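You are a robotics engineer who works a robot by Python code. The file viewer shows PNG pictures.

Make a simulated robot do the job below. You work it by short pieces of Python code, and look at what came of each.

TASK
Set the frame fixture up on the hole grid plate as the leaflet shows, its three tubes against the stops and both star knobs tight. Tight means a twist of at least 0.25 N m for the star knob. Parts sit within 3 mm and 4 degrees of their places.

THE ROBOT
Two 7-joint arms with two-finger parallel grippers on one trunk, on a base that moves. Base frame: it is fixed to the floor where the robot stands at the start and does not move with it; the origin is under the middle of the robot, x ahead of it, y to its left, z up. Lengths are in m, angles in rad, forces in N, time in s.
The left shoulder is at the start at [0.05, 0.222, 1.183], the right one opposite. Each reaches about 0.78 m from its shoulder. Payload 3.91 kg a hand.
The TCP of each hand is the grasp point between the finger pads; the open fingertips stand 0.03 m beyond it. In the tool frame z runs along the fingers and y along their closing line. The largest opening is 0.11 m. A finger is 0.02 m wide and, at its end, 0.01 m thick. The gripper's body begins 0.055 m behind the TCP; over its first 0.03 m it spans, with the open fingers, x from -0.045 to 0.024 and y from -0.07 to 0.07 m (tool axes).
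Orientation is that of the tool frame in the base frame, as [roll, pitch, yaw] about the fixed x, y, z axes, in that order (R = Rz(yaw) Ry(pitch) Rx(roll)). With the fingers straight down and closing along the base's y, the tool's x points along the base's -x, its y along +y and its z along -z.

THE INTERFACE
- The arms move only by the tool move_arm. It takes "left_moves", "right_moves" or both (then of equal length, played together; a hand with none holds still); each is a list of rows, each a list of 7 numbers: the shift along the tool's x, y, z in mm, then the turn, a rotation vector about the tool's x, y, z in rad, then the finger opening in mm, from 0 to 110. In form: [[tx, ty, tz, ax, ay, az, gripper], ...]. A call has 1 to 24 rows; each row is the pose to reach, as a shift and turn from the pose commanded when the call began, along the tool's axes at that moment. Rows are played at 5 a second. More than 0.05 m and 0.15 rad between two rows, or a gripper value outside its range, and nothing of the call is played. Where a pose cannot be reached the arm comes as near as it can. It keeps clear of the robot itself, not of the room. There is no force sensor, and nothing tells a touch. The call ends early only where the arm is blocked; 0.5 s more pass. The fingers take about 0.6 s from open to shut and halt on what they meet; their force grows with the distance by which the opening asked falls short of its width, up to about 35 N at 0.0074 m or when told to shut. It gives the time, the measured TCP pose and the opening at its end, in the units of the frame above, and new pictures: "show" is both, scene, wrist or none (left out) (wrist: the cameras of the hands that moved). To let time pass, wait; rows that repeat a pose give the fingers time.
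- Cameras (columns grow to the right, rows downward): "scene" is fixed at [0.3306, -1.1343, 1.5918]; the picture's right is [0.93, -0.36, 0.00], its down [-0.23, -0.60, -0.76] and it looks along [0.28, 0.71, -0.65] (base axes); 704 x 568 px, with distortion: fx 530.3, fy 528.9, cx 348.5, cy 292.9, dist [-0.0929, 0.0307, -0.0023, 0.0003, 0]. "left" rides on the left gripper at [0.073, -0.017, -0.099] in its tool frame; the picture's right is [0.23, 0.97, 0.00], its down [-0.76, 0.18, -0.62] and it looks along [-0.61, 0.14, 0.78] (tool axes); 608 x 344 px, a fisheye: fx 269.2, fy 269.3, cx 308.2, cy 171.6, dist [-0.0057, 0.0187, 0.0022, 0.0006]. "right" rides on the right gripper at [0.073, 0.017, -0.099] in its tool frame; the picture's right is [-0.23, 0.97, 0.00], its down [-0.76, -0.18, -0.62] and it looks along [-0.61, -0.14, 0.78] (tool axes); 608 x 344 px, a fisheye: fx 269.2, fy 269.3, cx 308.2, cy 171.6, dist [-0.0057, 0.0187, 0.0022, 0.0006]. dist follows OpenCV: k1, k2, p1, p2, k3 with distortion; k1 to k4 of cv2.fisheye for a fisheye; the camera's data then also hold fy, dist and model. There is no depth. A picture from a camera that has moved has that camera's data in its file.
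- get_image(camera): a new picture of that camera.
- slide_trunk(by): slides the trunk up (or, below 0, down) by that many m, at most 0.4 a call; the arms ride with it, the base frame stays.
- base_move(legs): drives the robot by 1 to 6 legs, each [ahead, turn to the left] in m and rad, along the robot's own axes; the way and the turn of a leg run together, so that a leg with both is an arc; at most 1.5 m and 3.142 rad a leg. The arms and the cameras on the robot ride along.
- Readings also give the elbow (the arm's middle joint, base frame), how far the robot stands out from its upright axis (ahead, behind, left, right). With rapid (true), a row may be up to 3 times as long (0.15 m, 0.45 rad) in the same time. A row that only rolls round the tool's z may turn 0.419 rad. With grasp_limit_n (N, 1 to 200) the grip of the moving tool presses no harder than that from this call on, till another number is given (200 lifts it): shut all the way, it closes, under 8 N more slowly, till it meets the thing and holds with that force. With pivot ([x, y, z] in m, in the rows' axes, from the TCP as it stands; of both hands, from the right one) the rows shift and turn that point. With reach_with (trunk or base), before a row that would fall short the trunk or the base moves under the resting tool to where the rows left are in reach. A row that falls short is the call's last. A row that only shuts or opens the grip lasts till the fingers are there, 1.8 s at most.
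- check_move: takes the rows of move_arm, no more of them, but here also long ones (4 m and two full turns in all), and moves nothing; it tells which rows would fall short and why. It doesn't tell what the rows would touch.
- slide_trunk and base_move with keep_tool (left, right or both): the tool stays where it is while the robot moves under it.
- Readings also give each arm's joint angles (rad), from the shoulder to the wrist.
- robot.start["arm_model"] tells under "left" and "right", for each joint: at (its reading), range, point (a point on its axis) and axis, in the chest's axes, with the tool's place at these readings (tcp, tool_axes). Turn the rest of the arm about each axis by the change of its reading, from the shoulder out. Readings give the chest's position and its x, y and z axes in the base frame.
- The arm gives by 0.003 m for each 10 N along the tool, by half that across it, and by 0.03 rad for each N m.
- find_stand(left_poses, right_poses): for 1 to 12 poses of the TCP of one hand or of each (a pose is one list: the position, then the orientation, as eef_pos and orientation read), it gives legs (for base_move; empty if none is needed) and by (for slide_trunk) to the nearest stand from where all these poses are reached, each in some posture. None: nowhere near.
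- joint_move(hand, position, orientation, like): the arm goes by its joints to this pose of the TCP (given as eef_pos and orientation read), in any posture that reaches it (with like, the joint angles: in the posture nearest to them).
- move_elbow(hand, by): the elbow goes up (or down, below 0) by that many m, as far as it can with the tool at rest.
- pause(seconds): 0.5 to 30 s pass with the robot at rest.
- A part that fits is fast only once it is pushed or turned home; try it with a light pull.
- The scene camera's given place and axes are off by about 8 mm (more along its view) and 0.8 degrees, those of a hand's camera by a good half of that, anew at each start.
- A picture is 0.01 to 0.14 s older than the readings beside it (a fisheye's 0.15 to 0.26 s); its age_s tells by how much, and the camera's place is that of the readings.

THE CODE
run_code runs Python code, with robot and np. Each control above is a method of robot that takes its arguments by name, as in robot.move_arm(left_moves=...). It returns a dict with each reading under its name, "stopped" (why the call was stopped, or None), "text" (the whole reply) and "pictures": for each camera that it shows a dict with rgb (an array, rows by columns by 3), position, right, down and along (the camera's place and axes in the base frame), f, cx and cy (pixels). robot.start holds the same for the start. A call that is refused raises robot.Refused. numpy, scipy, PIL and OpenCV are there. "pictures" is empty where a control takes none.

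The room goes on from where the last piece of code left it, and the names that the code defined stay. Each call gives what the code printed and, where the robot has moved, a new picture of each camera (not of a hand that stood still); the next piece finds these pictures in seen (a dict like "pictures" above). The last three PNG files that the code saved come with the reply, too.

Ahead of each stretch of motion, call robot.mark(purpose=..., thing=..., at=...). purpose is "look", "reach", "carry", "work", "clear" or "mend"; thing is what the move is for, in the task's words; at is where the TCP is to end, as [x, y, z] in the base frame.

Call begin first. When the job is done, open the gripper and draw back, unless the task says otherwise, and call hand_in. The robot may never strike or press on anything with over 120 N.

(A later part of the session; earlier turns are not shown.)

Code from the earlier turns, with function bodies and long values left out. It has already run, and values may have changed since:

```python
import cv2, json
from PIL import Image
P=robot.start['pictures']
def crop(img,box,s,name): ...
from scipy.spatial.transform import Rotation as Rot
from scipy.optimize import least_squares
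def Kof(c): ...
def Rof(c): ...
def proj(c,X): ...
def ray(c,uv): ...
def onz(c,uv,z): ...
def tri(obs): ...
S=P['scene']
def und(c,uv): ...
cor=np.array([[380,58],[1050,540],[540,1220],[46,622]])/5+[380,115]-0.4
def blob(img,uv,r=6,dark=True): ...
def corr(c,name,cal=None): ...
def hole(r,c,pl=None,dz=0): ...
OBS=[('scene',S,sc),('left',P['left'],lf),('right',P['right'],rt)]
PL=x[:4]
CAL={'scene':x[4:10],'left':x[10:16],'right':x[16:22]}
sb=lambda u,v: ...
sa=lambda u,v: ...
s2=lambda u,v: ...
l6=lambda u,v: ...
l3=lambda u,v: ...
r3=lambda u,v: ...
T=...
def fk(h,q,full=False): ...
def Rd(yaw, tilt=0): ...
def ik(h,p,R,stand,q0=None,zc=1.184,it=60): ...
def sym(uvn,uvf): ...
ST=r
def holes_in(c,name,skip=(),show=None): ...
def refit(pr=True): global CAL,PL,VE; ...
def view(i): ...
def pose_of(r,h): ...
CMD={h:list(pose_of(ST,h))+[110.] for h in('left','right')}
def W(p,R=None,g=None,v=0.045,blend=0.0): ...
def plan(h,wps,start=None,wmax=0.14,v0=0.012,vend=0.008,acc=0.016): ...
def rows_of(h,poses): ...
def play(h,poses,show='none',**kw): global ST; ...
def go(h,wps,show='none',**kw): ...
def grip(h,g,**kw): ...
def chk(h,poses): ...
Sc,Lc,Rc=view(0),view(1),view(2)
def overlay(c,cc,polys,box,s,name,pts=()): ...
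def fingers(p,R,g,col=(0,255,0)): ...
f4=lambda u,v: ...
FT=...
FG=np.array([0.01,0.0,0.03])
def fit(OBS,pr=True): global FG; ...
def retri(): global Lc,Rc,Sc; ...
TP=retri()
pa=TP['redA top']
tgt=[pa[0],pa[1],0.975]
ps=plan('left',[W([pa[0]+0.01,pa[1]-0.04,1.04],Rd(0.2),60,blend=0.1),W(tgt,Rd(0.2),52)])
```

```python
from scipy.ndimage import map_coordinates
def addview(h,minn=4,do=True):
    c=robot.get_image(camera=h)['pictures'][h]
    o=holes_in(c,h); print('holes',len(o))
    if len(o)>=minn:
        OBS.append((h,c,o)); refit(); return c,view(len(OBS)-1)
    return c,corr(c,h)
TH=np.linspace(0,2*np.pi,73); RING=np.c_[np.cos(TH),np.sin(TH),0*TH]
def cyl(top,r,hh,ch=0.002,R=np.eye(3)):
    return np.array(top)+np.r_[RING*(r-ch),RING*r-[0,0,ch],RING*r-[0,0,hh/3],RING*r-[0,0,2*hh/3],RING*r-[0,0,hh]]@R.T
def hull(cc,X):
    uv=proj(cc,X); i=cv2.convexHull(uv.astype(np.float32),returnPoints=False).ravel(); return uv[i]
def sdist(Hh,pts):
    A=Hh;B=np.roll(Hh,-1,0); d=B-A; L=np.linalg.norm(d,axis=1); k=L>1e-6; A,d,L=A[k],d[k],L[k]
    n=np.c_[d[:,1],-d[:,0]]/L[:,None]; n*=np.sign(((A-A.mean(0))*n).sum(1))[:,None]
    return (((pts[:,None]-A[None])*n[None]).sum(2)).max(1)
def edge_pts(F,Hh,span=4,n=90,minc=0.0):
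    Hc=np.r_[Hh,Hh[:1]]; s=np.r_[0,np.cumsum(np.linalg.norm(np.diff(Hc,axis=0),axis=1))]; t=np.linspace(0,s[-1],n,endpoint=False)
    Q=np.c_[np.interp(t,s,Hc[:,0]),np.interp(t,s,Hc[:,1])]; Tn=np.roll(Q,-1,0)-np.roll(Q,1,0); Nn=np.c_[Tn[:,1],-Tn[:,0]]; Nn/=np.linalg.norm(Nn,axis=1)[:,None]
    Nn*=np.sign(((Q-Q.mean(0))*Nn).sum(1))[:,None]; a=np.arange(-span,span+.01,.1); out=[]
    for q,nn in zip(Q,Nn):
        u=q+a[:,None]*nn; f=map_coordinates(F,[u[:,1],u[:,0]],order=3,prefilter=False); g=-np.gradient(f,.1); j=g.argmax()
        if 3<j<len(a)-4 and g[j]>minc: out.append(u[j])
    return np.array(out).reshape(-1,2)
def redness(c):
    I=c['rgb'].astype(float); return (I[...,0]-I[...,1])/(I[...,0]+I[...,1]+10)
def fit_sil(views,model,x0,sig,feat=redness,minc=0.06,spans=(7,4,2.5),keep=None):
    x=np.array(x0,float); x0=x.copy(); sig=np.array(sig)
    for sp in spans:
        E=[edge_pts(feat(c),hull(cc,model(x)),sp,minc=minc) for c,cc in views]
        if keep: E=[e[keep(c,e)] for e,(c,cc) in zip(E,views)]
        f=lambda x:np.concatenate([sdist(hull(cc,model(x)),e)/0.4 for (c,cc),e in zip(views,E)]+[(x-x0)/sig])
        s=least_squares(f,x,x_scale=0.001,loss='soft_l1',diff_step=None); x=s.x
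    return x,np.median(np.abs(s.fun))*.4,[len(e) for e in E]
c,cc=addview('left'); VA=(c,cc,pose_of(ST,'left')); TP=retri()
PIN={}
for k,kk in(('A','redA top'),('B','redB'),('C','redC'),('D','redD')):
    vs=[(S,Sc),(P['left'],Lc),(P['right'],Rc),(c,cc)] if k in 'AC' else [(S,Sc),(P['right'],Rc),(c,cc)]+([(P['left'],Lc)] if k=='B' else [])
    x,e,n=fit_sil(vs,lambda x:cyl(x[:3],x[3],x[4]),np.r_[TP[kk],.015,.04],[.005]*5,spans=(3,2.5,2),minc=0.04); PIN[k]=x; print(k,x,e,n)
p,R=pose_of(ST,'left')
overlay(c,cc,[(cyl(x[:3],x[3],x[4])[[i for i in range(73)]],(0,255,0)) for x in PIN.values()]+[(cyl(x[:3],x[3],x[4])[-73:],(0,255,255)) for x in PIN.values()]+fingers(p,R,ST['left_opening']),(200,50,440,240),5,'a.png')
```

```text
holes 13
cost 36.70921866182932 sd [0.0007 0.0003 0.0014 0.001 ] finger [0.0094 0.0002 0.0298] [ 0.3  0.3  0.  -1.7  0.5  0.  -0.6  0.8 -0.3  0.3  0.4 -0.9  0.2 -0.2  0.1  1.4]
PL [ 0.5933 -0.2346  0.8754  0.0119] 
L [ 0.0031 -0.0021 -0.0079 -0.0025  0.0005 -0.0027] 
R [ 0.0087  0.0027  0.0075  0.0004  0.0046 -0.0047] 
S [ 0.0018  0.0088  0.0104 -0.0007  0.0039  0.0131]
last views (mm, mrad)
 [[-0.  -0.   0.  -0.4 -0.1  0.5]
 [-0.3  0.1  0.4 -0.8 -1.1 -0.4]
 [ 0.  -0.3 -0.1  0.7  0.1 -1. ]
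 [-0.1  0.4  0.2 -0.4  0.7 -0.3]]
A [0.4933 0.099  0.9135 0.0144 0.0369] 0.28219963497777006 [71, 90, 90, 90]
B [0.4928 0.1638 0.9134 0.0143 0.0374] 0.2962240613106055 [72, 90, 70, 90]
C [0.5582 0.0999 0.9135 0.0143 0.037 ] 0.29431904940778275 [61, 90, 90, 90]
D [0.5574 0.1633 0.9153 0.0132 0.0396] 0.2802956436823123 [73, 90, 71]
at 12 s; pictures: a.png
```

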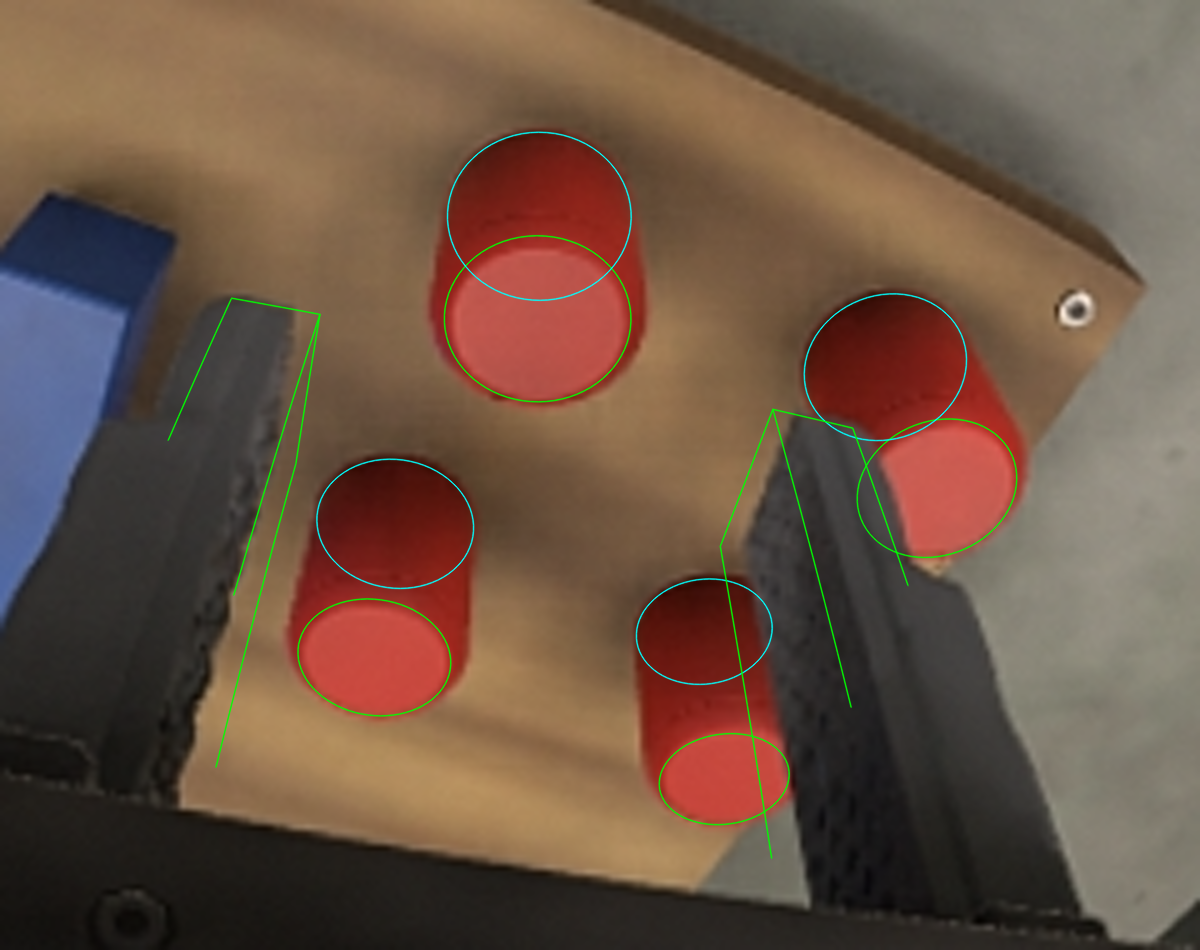

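```python
g=(np.clip((c['rgb'].astype(float)/255)**0.6*1.3,0,1)*255).astype(np.uint8)
crop(g,(220,95,400,185),8,'a.png')
g=(np.clip((P['left']['rgb'].astype(float)/255)**0.6*1.3,0,1)*255).astype(np.uint8)
Image.fromarray(np.hstack([cv2.resize(np.ascontiguousarray(g[y:y+70,x:x+60]),None,fx=10,fy=10,interpolation=cv2.INTER_CUBIC) for x,y in((170,90),(375,125))])).save('b.png')
```

```text
at 12 s; pictures: a.png, b.png
```

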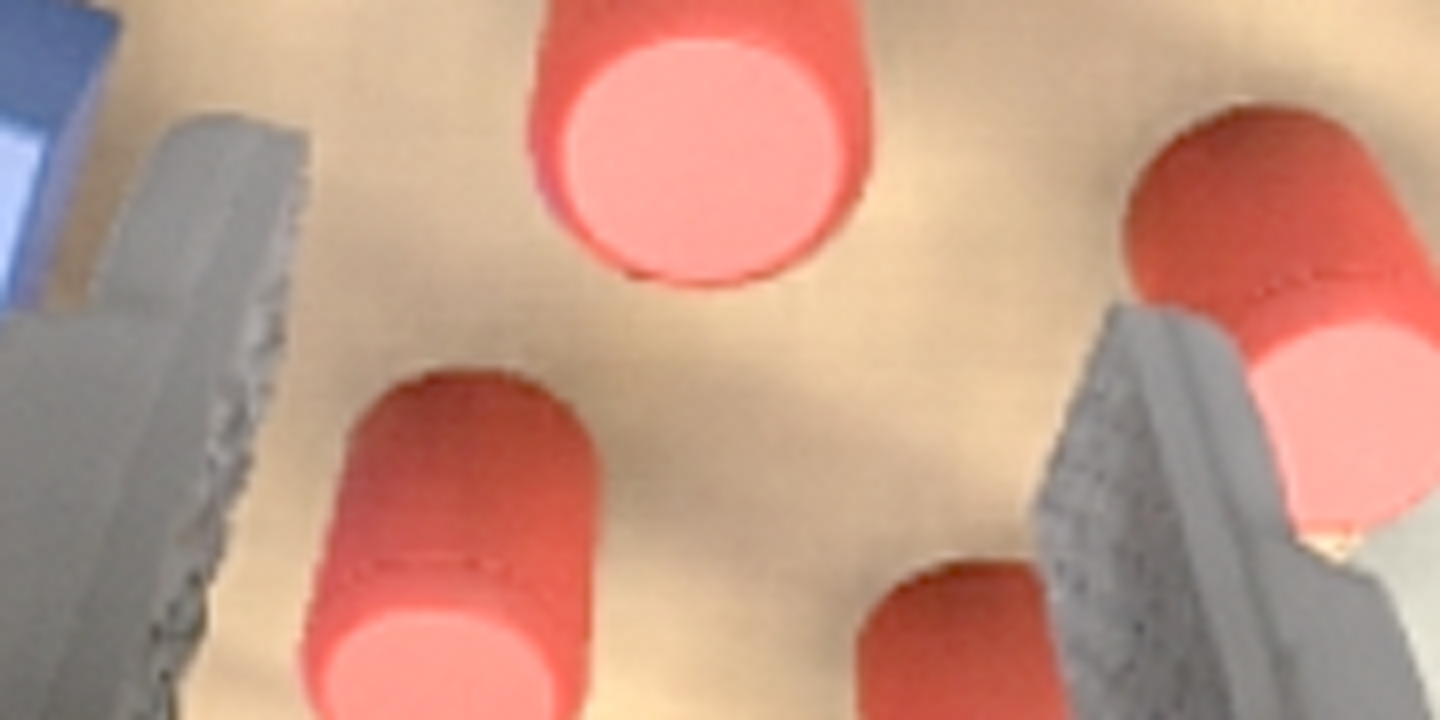

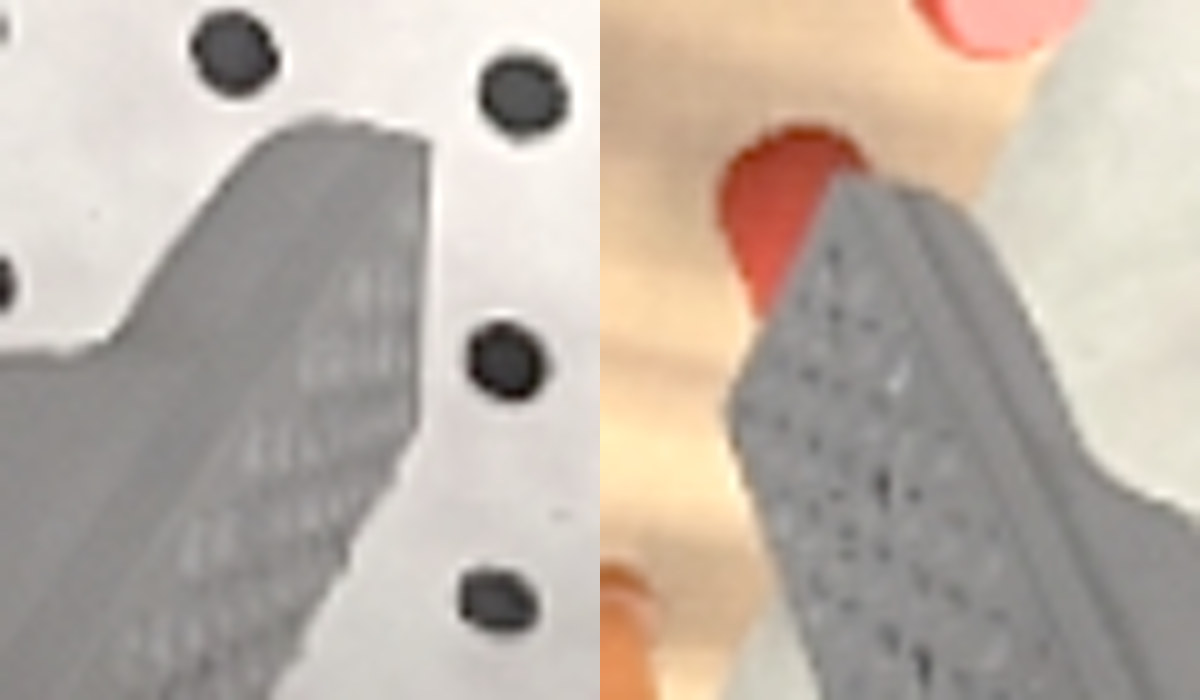

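```python
A110={(1,-1):np.array([212.8,103.8]),(-1,-1):np.array([211.5,132]),(1,1):np.array([398.5,141.7]),(-1,1):np.array([387,165.])}
A52={(1,-1):np.array([258,111.1]),(1,1):np.array([358.9,132.4]),(-1,1):np.array([348.5,158.3])}
for cx_,(p,R),o in((P['left'],pose_of(robot.start,'left'),A110),(VA[0],VA[2],A52)):
    c2=corr(cx_,'left')
    for k,uv in o.items():
        v=ray(c2,uv)[0]@R; o0=(c2['position']-p)@R
        print(k,(o0+v*(0.03-o0[2])/v[2])*1000)
```

```text
(1, -1) [  8.9229 -55.1945  30.    ]
(-1, -1) [ -9.7668 -55.1886  30.    ]
(1, 1) [ 9.3596 54.9977 30.    ]
(-1, 1) [-8.8271 54.9519 30.    ]
(1, -1) [ 10.7583 -29.2882  30.    ]
(1, 1) [10.6294 28.9313 30.    ]
(-1, 1) [-8.3364 28.8197 30.    ]
at 12 s; pictures: none, as the robot has not moved
```

```python
def anchor(h):
    p,R=pose_of(ST,h); CMD[h][0]=p; CMD[h][1]=R
anchor('left')
pa=PIN['A'][:3]; R0=Rd(0.2)
go('left',[W([pa[0],pa[1],0.955],R0,46,v=0.02),W([pa[0],pa[1],0.916],R0,44,v=0.015)])
grip('left',0); GP=pose_of(ST,'left')
assert 0.022<ST['left_opening']<0.034
VG=robot.get_image(camera='left')['pictures']['left']
robot.mark(purpose='carry',thing='red stop pin',at=[float(x) for x in hole(4,5,dz=0.04)])
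go('left',[W([pa[0],pa[1],0.945],v=0.012),W([pa[0],pa[1],0.99],v=0.03)],show='wrist')
crop(VG['rgb'],(220,60,400,220),5,'a.png')
crop(ST['pictures']['left']['rgb'],(220,60,400,220),5,'b.png')
```

```text
left 4 rows t 12.9 pos [0.4951 0.1005 0.9182] err mm [1.8 1.5 2.2] mrad [-0.  3.  7.] open 0.0439 q [ 1.87  1.78 -2.08  2.08 -1.73  1.41 -2.59]
left 1 rows t 13.6 pos [0.495  0.1003 0.9183] err mm [1.7 1.3 2.3] mrad [-2.  3.  7.] open 0.0288 q [ 1.87  1.78 -2.08  2.08 -1.73  1.41 -2.59]
left 5 rows t 15.0 pos [0.4968 0.102  0.9912] err mm [3.5 3.  1.2] mrad [-2.  3.  7.] open 0.0288 q [ 1.97  1.79 -1.9   2.1  -1.61  1.67 -2.6 ]
at 15 s; pictures: scene, left, a.png, b.png
```

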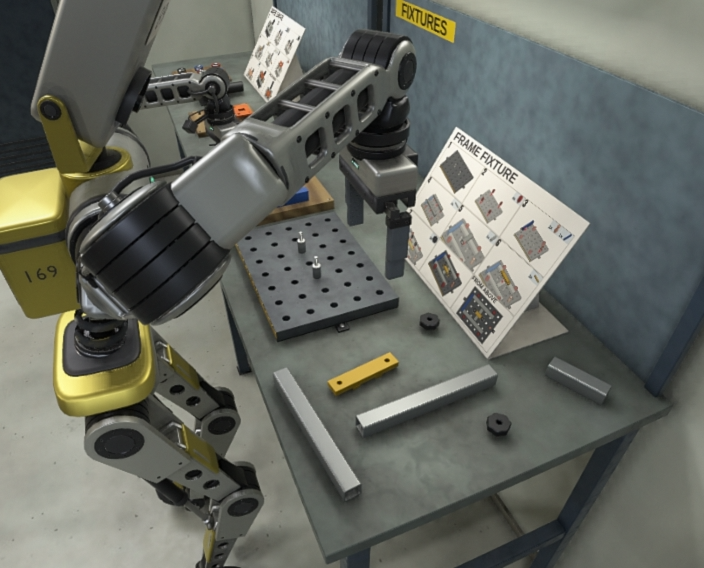

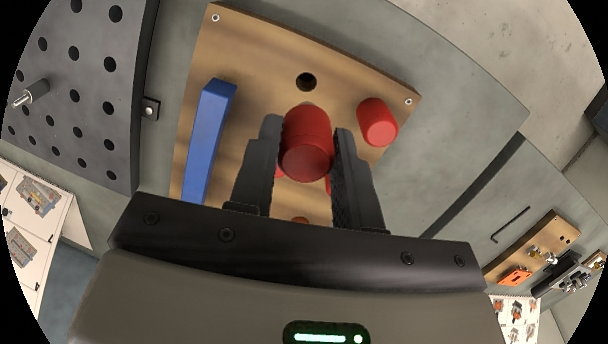

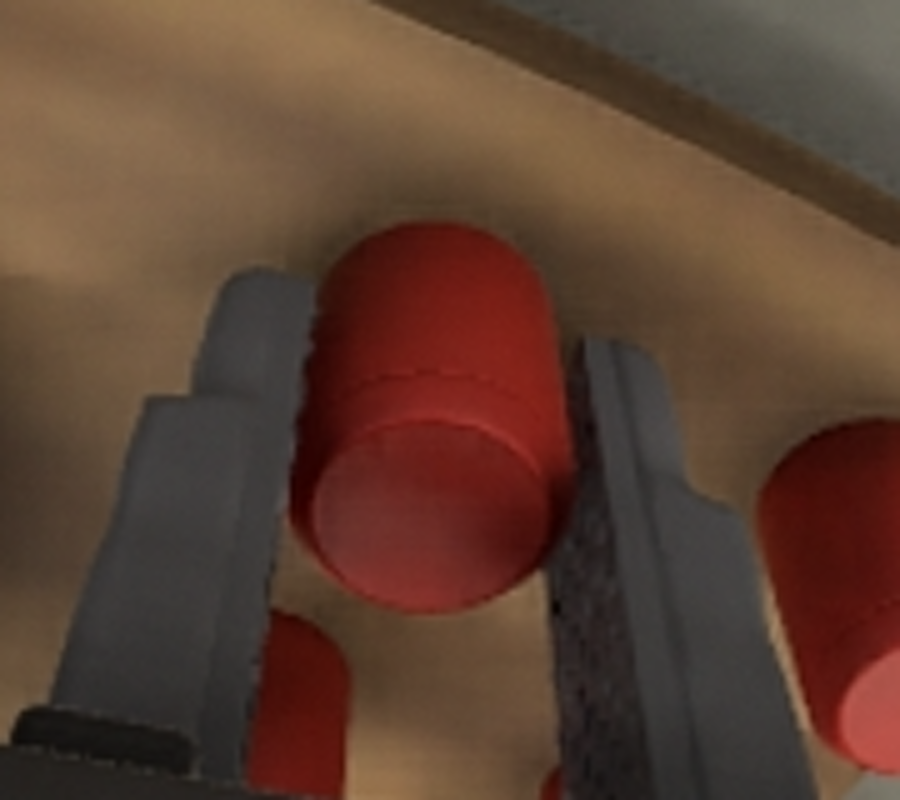

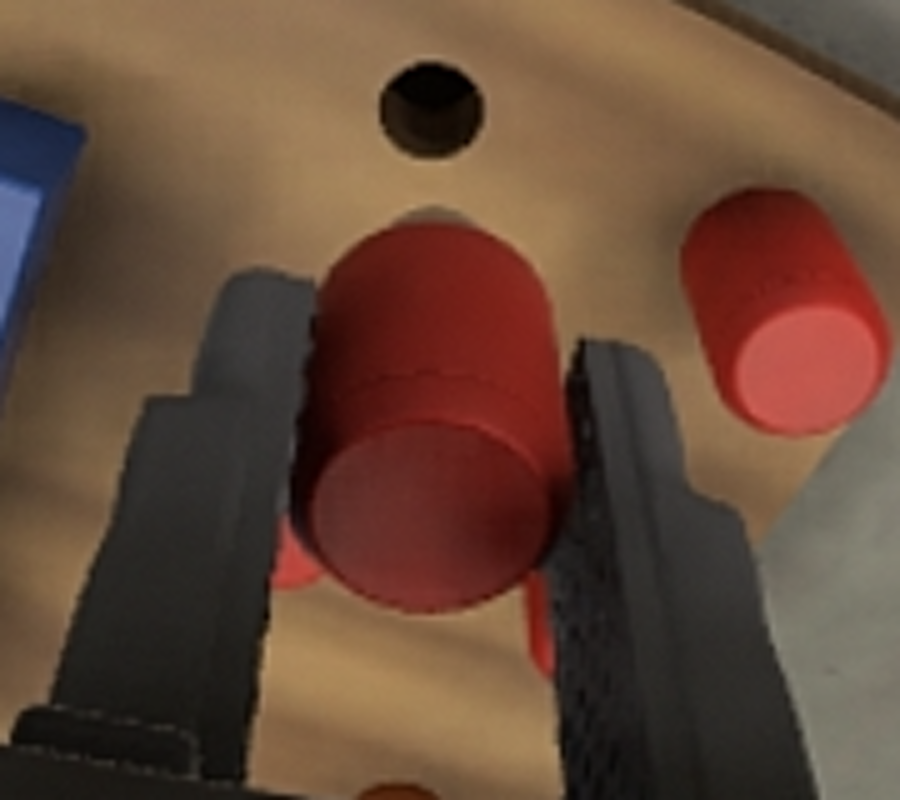

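```python
print(ST['text'])
def cyl2(top,r=0.015,hh=0.038,R=np.eye(3)):
    return np.array(top)+np.r_[RING*(r-0.003),RING*r-[0,0,0.006],RING*r-[0,0,hh/3],RING*r-[0,0,2*hh/3],RING*r-[0,0,hh]]@R.T
def tool_of(c,h):
    # the tool pose that belongs to this picture's nominal camera pose
    Rc_=Rof(c); R=Rc_@MNT[h][1].T; return c['position']-R@MNT[h][0],R
MNT={}
for h in('left','right'):
    p,R=pose_of(robot.start,h); MNT[h]=(R.T@(P[h]['position']-p),R.T@Rof(P[h])); print(MNT[h][0])
c=ST['pictures']['left']; cc=corr(c,'left'); p,R=tool_of(c,'left'); print(p,pose_of(ST,'left')[0])
x,e,n=fit_sil([(c,cc)],lambda x:cyl2(p+x[:3],x[3],x[4]),[0,0,-0.004,.015,.038],[.005,.005,.005,.002,.002]); print(x,e,n)
overlay(c,cc,[(cyl2(p+x[:3],x[3],x[4]),(0,255,0))],(240,60,380,200),6,'a.png')
c3,cc3=addview('left')
```

```text
time: 15.0
left_eef_pos: [0.4968, 0.102, 0.9912]
left_orientation: [-3.14, -0.003, -2.935]
left_opening: 0.0288
left_joint angles: [1.974, 1.794, -1.899, 2.101, -1.609, 1.674, -2.604]
left_elbow: [0.2223, 0.1779, 1.1537]
right_eef_pos: [0.5555, -0.6451, 1.2293]
right_orientation: [-3.142, 0.001, 3.129]
right_opening: 0.1101
right_joint angles: [-0.274, 2.217, 0.728, 1.796, -0.871, 1.744, -2.525]
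right_elbow: [0.3161, -0.7927, 1.359]
left joints allow a turn about the tool's z of: [0.349, -5.585]
trunk travel left (down, up): [-0.421, 0.062]
robot x, y, heading: [0.2037, -0.3416, -0.015]
stands out: [0.402, 0.293, 0.575, 0.526]
chest position: [0.206, -0.339, 1.1778]
chest axes: [[0.9999, -0.0114, -0.0001], [0.0114, 0.9999, -0.0002], [0.0001, 0.0002, 1.0]]
[ 0.0706 -0.0182 -0.0977]
[ 0.0745  0.0155 -0.0979]
[0.4957 0.1028 0.991 ] [0.4968 0.102  0.9912]
[ 0.001   0.0007 -0.0037  0.0145  0.0406] 0.2396981731597271 [83]
holes 13
cost 45.056958675408474 sd [0.0007 0.0003 0.0014 0.0009] finger [0.0094 0.0004 0.0299] [ 0.3  0.4 -0.  -1.7  0.6  0.  -0.5  0.8 -0.3  0.2  0.5 -0.9  0.1 -0.2 -0.   1.4]
PL [ 0.5931 -0.2344  0.8763  0.0119] 
L [ 0.003  -0.0021 -0.0084 -0.003   0.0011 -0.0023] 
R [ 0.0087  0.0028  0.0069  0.0001  0.0049 -0.0045] 
S [ 0.0015  0.0082  0.01   -0.0007  0.0039  0.0131]
last views (mm, mrad)
 [[-0.3  0.2  0.3 -0.9 -0.9 -0.4]
 [ 0.1 -0.3 -0.1  0.7  0.2 -1. ]
 [ 0.   0.7  0.1 -0.7  0.4 -0.8]
 [-0.4 -0.6  0.5  0.6  0.2  0.9]]
at 15 s; pictures: a.png
```

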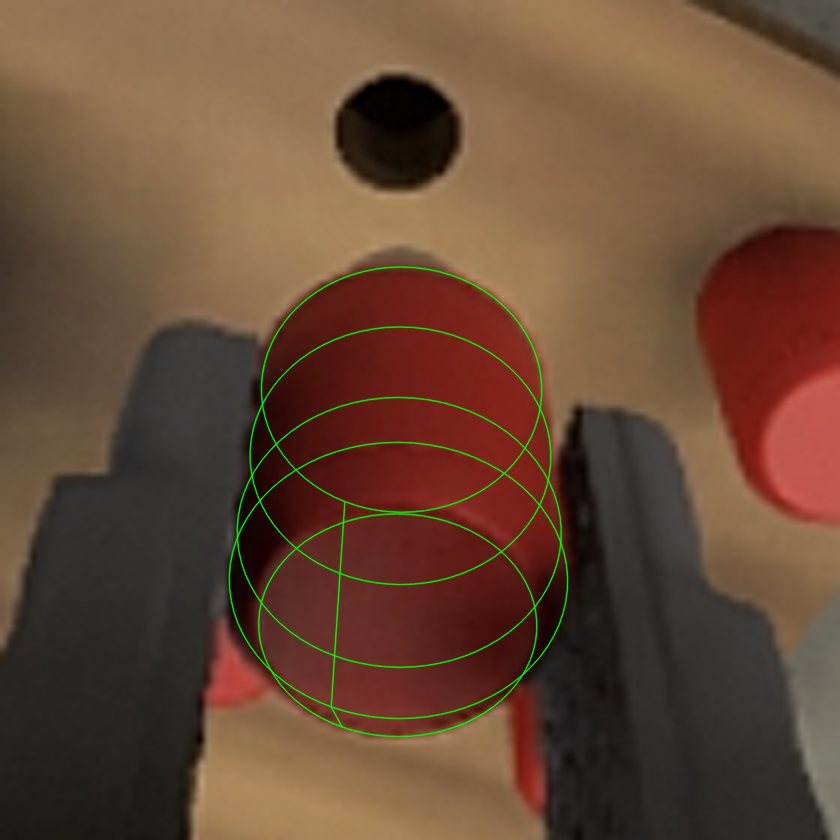

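```python
def chestpose(r): return np.array(r['chest position']),np.array(r['chest axes']).T
def fkpose(r,h):
    p,R=fk(h,r[h+'_joint angles']); cp,cR=chestpose(r)
    return cp+cR@p,cR@R
for c_,pr in((P['left'],pose_of(robot.start,'left')),(VA[0],VA[2]),(VG,GP),(c,pose_of(ST,'left')),(c3,pose_of(ST,'left'))):
    p,R=pr; print(R.T@(c_['position']-p),Rot.from_matrix(MNT['left'][1].T@R.T@Rof(c_)).as_rotvec())
print(ST['chest axes'], fk('left',ST['left_joint angles'])[0]@np.array(ST['chest axes']).T+ST['chest position'])
r=robot.get_image(camera='left'); print(r['text'],r.keys())
print(robot.check_move(left_moves=[[0,0,0,0,0,0,0]]))
```

```text
[ 0.0706 -0.0182 -0.0977] [-0.  0. -0.]
[ 0.072  -0.0186 -0.0976] [-0.0001  0.0016  0.0003]
[ 0.0712 -0.0183 -0.097 ] [-0.0021  0.0027  0.0027]
[ 0.0715 -0.0173 -0.0976] [0.0006 0.0006 0.0012]
[ 0.0715 -0.0173 -0.0976] [0.0006 0.0006 0.0012]
[[0.9999, -0.0114, -0.0001], [0.0114, 0.9999, -0.0002], [0.0001, 0.0002, 1.0]] [0.4876 0.1093 0.9916]
taken dict_keys(['stopped', 'text', 'taken', 'pictures'])
{'stopped': None, 'text': 'every row is in reach', 'every row is in reach': '', 'pictures': {}}
at 15 s; pictures: scene
```

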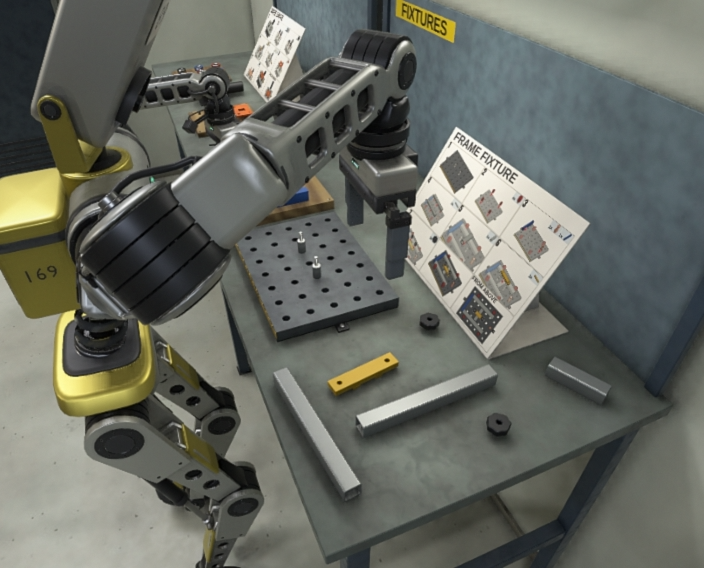

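```python
MNT['left']=(np.array([0.0713,-0.0181,-0.0975]),MNT['left'][1]@Rot.from_rotvec([-0.0004,0.0012,0.001]).as_matrix())
H_=hole(4,5)
r=go('left',[W([0.53,0.05,1.008],blend=0.05),W([H_[0]-0.003,H_[1]+0.005,1.008],blend=0.04),W([H_[0]-0.003,H_[1]-0.002,0.962],v=0.025)],show='both')
c,cc=addview('left')
crop(r['pictures']['scene']['rgb'],(320,220,420,320),9,'a.png')
crop(c['rgb'],(220,40,400,220),5,'b.png')
```

```text
left 14 rows t 18.3 pos [ 0.6943 -0.3339  0.9625] err mm [3.1 1.3 0.5] mrad [-2.  3.  7.] open 0.0288 q [ 1.69  0.18 -1.84  1.31 -1.39  1.36 -1.82]
holes 17
cost 52.244802991391545 sd [0.0006 0.0003 0.0014 0.0008] finger [0.0095 0.0007 0.0299] [ 0.4  0.4  0.  -1.7  0.6 -0.  -0.5  0.8 -0.3  0.3  0.5 -0.9  0.  -0.2 -0.   1.4]
PL [ 0.5925 -0.2343  0.8765  0.0115] 
L [ 0.003  -0.0021 -0.0091 -0.0032  0.0013 -0.002 ] 
R [ 0.0088  0.0029  0.0063  0.0007  0.0046 -0.0045] 
S [ 0.0007  0.008   0.0097 -0.0007  0.0041  0.0134]
last views (mm, mrad)
 [[ 0.  -0.4 -0.1  0.9  0.1 -1.1]
 [ 0.3  0.6  0.2 -0.7  0.5 -0.6]
 [-0.2 -0.7  0.5  0.6  0.4  1.1]
 [-0.8  0.6 -0.3 -0.7 -0.3 -0.6]]
at 18 s; pictures: scene, left, a.png, b.png
```

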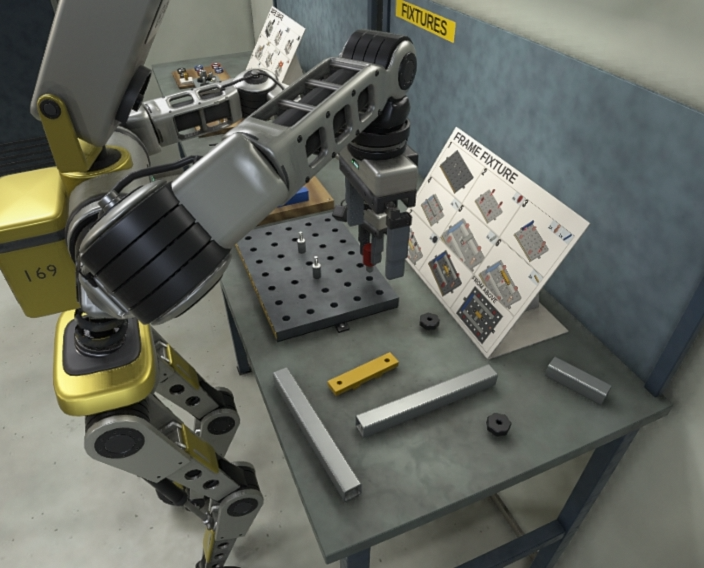

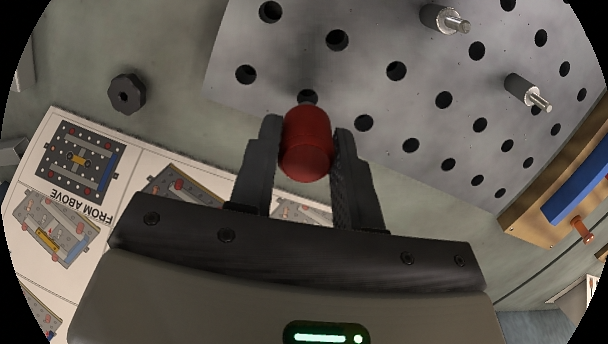

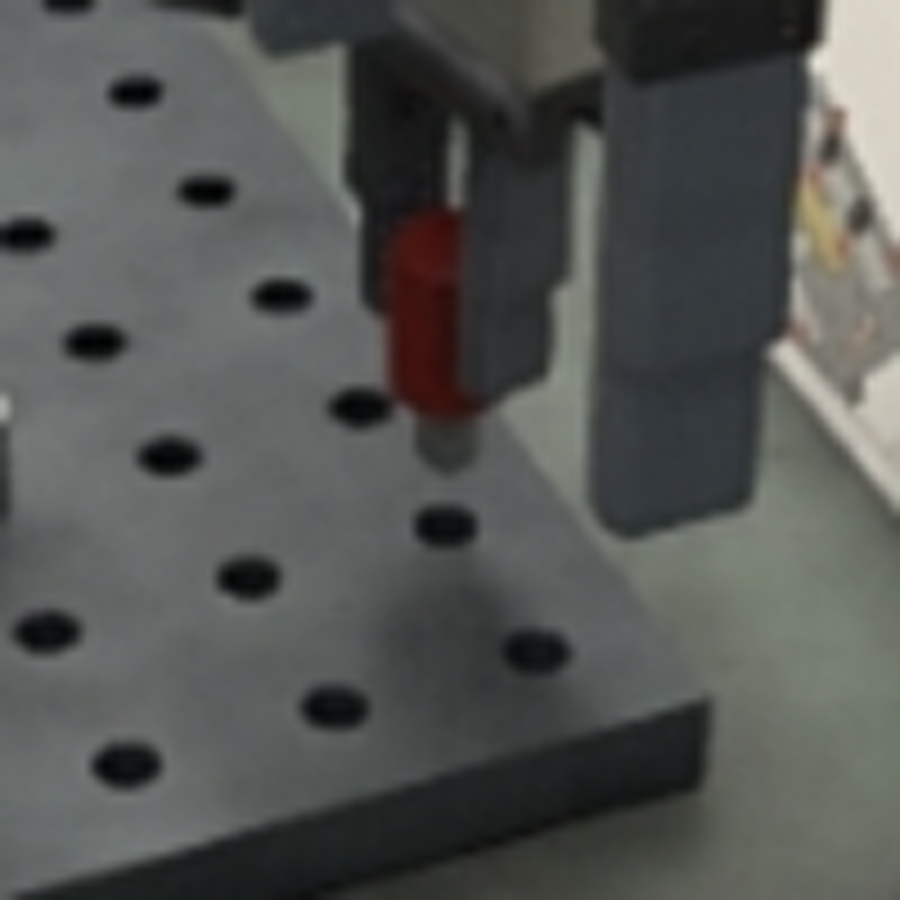

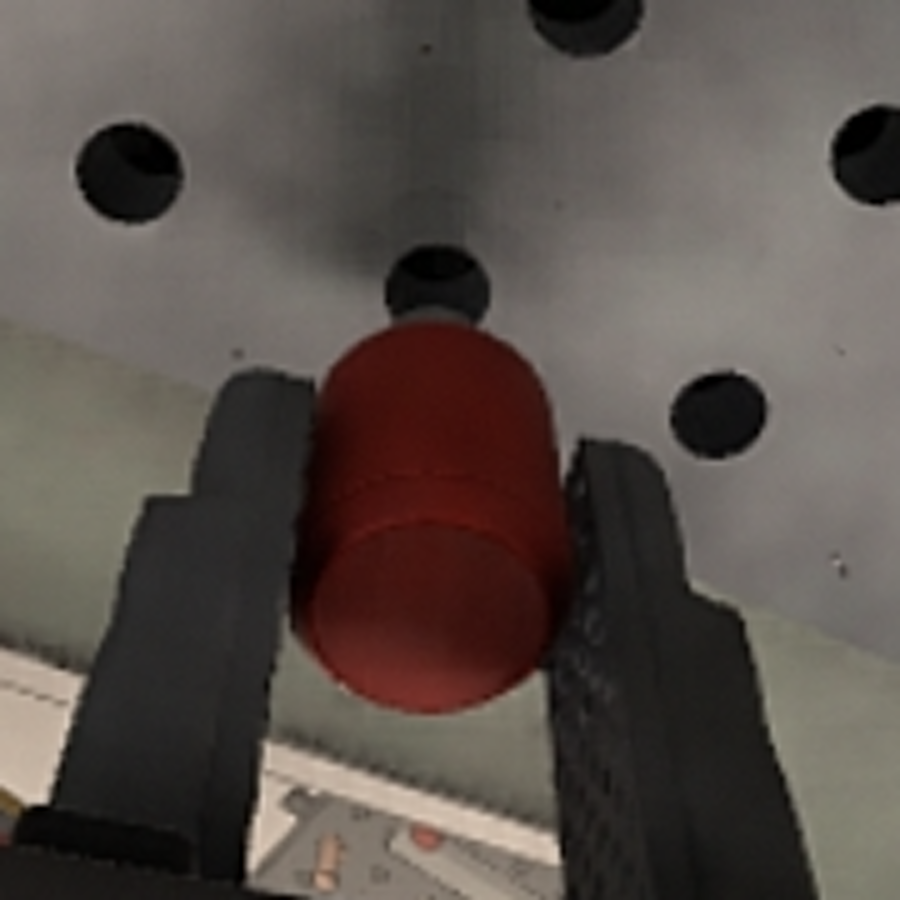

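```python
VL=(c,cc); cs=r['pictures']['scene']; Sc=view(0)
def truetool(cc,h):
    # tool pose implied by a corrected camera pose
    Rr=Rof(cc)@Rot.from_rotvec(CAL[h][3:]).as_matrix().T; pos=cc['position']-Rr@CAL[h][:3]
    R=Rr@MNT[h][1].T; return pos-R@MNT[h][0],R
p,R=truetool(cc,'left'); print('tool',p,Rot.from_matrix(R@Rd(.2).T).as_rotvec())
for rr in(0.0143,0.0147,0.015):
    x,e,n=fit_sil([(c,cc)],lambda x:cyl2(x[:3],rr,x[3]),np.r_[p+[0,0,-0.004],.040],[.005,.005,.005,.002]); print(rr,x,x[:3]-hole(4,5),e)
tip=(np.array([445,462])+.5)/9-.5+[320,220]
v=ray(Sc,tip)[0]; print('stem tip',Sc['position']+v*(x[1]-Sc['position'][1])/v[1],hole(4,5))
# leaflet plane
lb=onz(Sc,cor[2:],PL[2]-0.023); e_=(lb[1]-lb[0])/np.linalg.norm(lb[1]-lb[0]); v=ray(Sc,cor[1])[0]; lt=Sc['position']+v*((lb[0]-Sc['position'])@e_)/(v@e_)
up=(lt-lb[0])/np.linalg.norm(lt-lb[0])
def leaf(c,cc,name,u=(0.16,-0.0),w=(0.11,0),n=1200):
    m=int(n*(w[0]-w[1])/(u[0]-u[1])); gu,gw=np.meshgrid(np.linspace(*u,n),np.linspace(*w,m))
    X=lb[0]+gu.reshape(-1,1)*e_+gw.reshape(-1,1)*up; uv=proj(cc,X).astype(np.float32)
    im=cv2.remap(c['rgb'],uv[:,0].reshape(m,n),uv[:,1].reshape(m,n),cv2.INTER_LANCZOS4)
    Image.fromarray(np.clip(im*1.3,0,255).astype(np.uint8)).save(name)
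leaf(c,cc,'a.png')
```

```text
tool [ 0.6938 -0.3339  0.9633] [-0.0017  0.0019  0.005 ]
0.0143 [ 0.6929 -0.3337  0.9616  0.0402] [-0.0008 -0.0006  0.085 ] 0.21605052508241945
0.0147 [ 0.6948 -0.3328  0.9586  0.0411] [0.0012 0.0003 0.0821] 0.2184393383022703
0.015 [ 0.6964 -0.3321  0.9563  0.0419] [0.0027 0.001  0.0797] 0.2150982319766409
stem tip [ 0.6936 -0.3321  0.8949] [ 0.6936 -0.3331  0.8765]
at 18 s; pictures: a.png
```

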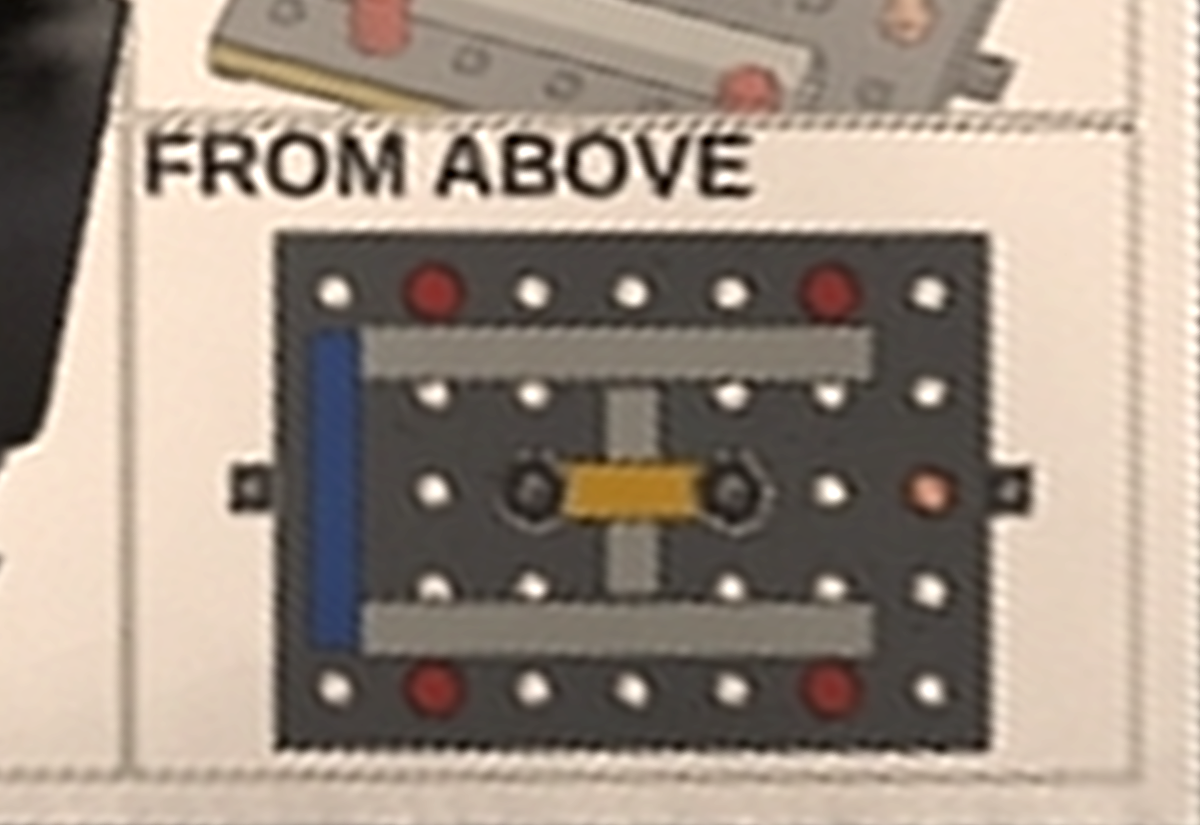

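```python
p0=CMD['left'][0].copy()
robot.mark(purpose='work',thing='red stop pin',at=[float(x) for x in hole(4,5,dz=0.042)])
r=go('left',[W(p0+[0,0,-0.014],v=0.012),W(p0+[0,0,-0.049],v=0.007)],show='both')
c,cc=addview('left'); p,R=truetool(cc,'left'); print('tool',p,p-hole(4,5))
x,e,n=fit_sil([(c,cc)],lambda x:cyl2(x[:3],0.0145,x[3]),np.r_[p+[0,0,-0.004],.040],[.005,.005,.005,.002]); print(x,x[:3]-hole(4,5),e)
crop(r['pictures']['scene']['rgb'],(320,220,420,320),9,'a.png')
crop(c['rgb'],(220,40,400,220),5,'b.png')
```

```text
left 7 rows t 20.0 pos [ 0.6954 -0.3331  0.9199] err mm [4.2 2.1 6.9] mrad [-0.  3.  7.] open 0.0288 q [ 1.62  0.16 -1.9   1.28 -1.42  1.28 -1.83]
holes 12
cost 58.61204631562499 sd [0.0006 0.0003 0.0014 0.0008] finger [0.0095 0.0007 0.0299] [ 0.3  0.4  0.  -1.7  0.7  0.  -0.5  0.9 -0.2  0.3  0.5 -0.9  0.  -0.2 -0.1  1.4]
PL [ 0.5925 -0.2342  0.8769  0.0118] 
L [ 0.003  -0.0021 -0.0092 -0.0032  0.001  -0.0024] 
R [ 0.0087  0.0029  0.0061  0.0003  0.0049 -0.0046] 
S [ 0.001   0.0077  0.0095 -0.0006  0.0039  0.0132]
last views (mm, mrad)
 [[ 0.3  0.6  0.1 -0.7  0.6 -0.8]
 [-0.1 -0.7  0.5  0.6  0.4  1. ]
 [-0.8  0.8 -0.4 -0.9  0.1 -0.4]
 [-0.1 -0.7  0.6  0.6 -1.1 -0.1]]
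tool [ 0.6946 -0.3328  0.9197] [0.0009 0.0003 0.0428]
[ 0.6941 -0.3323  0.917   0.0406] [0.0005 0.0007 0.0401] 0.3914034671274407
at 20 s; pictures: scene, left, a.png, b.png
```

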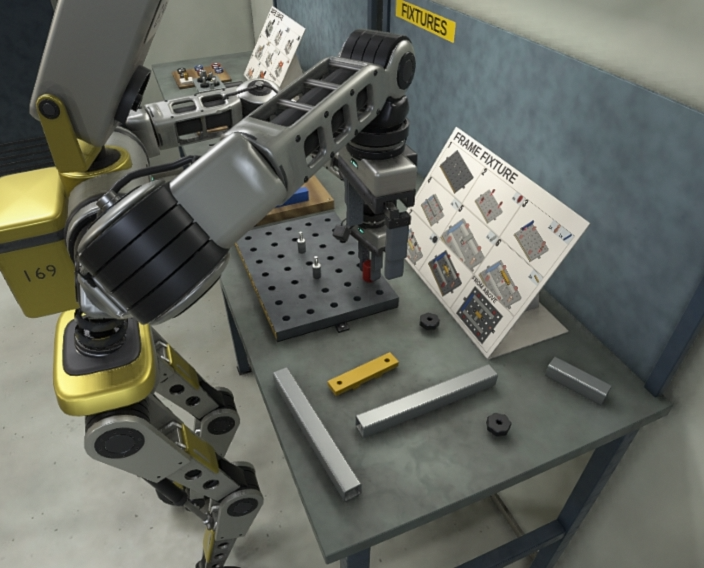

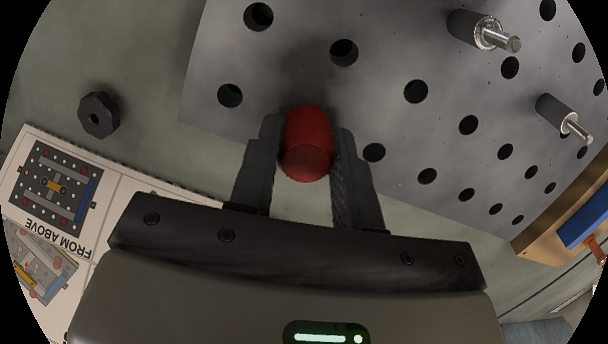

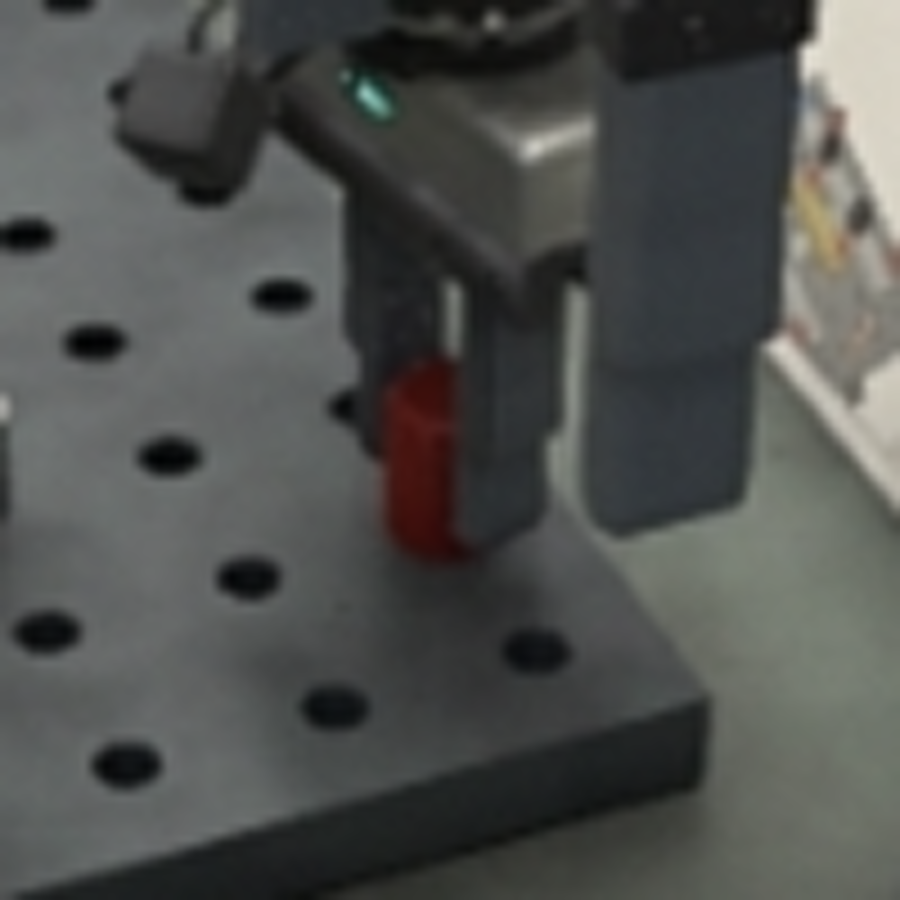

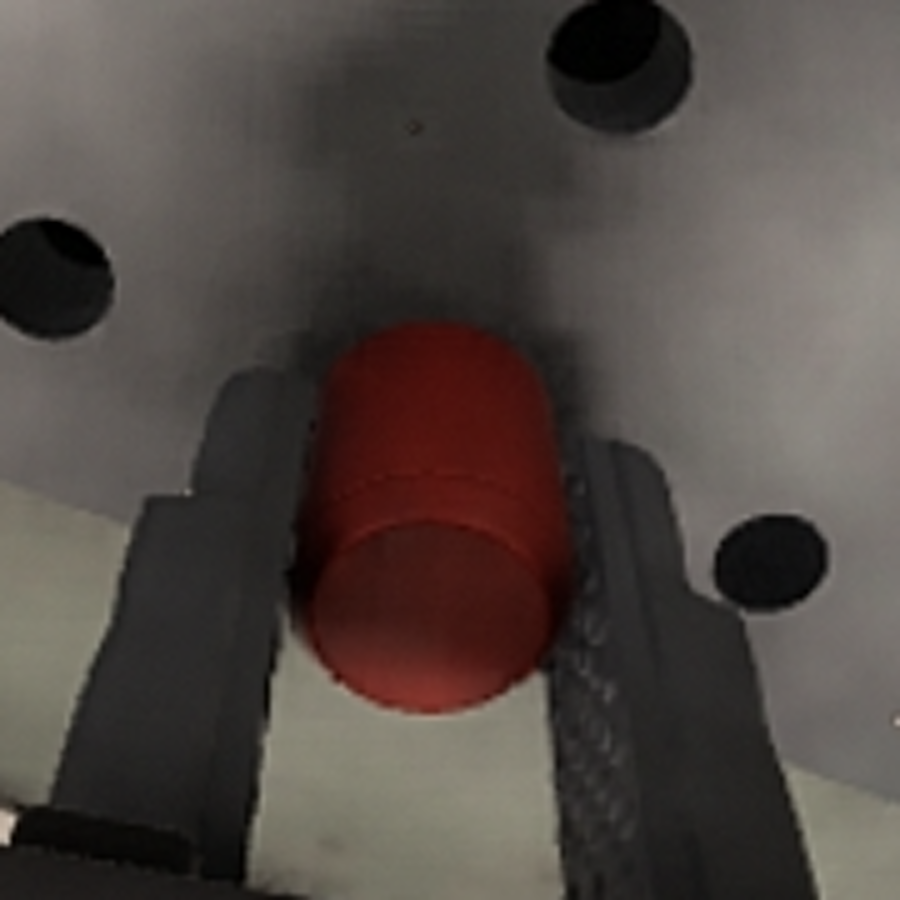

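```python
def mk(purpose,thing,at): robot.mark(purpose=purpose,thing=thing,at=[round(float(a),4) for a in at])
CMD['left'][0]=CMD['left'][0]+[0.0032,0.0016,0.0008]
def release(h,g,dz,thing,up=0.06):
    p=CMD[h][0].copy(); mk('clear',thing,p+[0,0,up])
    play(h,[[p+[0,0,dz*0.7],CMD[h][1],CMD[h][2]],[p+[0,0,dz],CMD[h][1],float(g)]])
p=CMD['left'][0].copy(); mk('clear','red stop pin',p+[0,0,0.065])
grip('left',46)
pc=PIN['C'][:3]
mk('reach','red stop pin',[pc[0],pc[1],0.918])
r=go('left',[W(p+[0,0,0.085],v=0.03,blend=0.035),W([pc[0]+0.005,pc[1]-0.01,0.995],blend=0.03),W([pc[0],pc[1],0.965],v=0.02)],show='both')
c,cc=addview('left'); p,R=truetool(cc,'left'); print('tool',p)
x,e,n=fit_sil([(c,cc)],lambda x:cyl2(x[:3],0.0145,0.04),[pc[0],pc[1],0.9155],[.005,.005,.0007]); print(x,x-p,e)
overlay(c,cc,[(cyl2(x,0.0145,0.04),(0,255,0))],(220,50,420,220),5,'a.png')
crop(r['pictures']['scene']['rgb'],(320,220,420,320),9,'b.png')
```

```text
left 1 rows t 20.7 pos [ 0.6958 -0.3327  0.9139] err mm [1.4 0.9 0.1] mrad [-0.  3.  7.] open 0.046 q [ 1.62  0.16 -1.91  1.28 -1.42  1.27 -1.83]
left 15 rows t 24.1 pos [0.5568 0.1026 0.9648] err mm [-1.4  2.7 -0.2] mrad [-2.  3.  7.] open 0.046 q [ 1.86  1.58 -1.94  1.91 -1.6   1.5  -2.6 ]
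holes 0
tool [0.5541 0.1022 0.9646]
[0.5578 0.1031 0.9109] [ 0.0037  0.0009 -0.0537] 0.10291273396620981
at 24 s; pictures: scene, left, a.png, b.png
```

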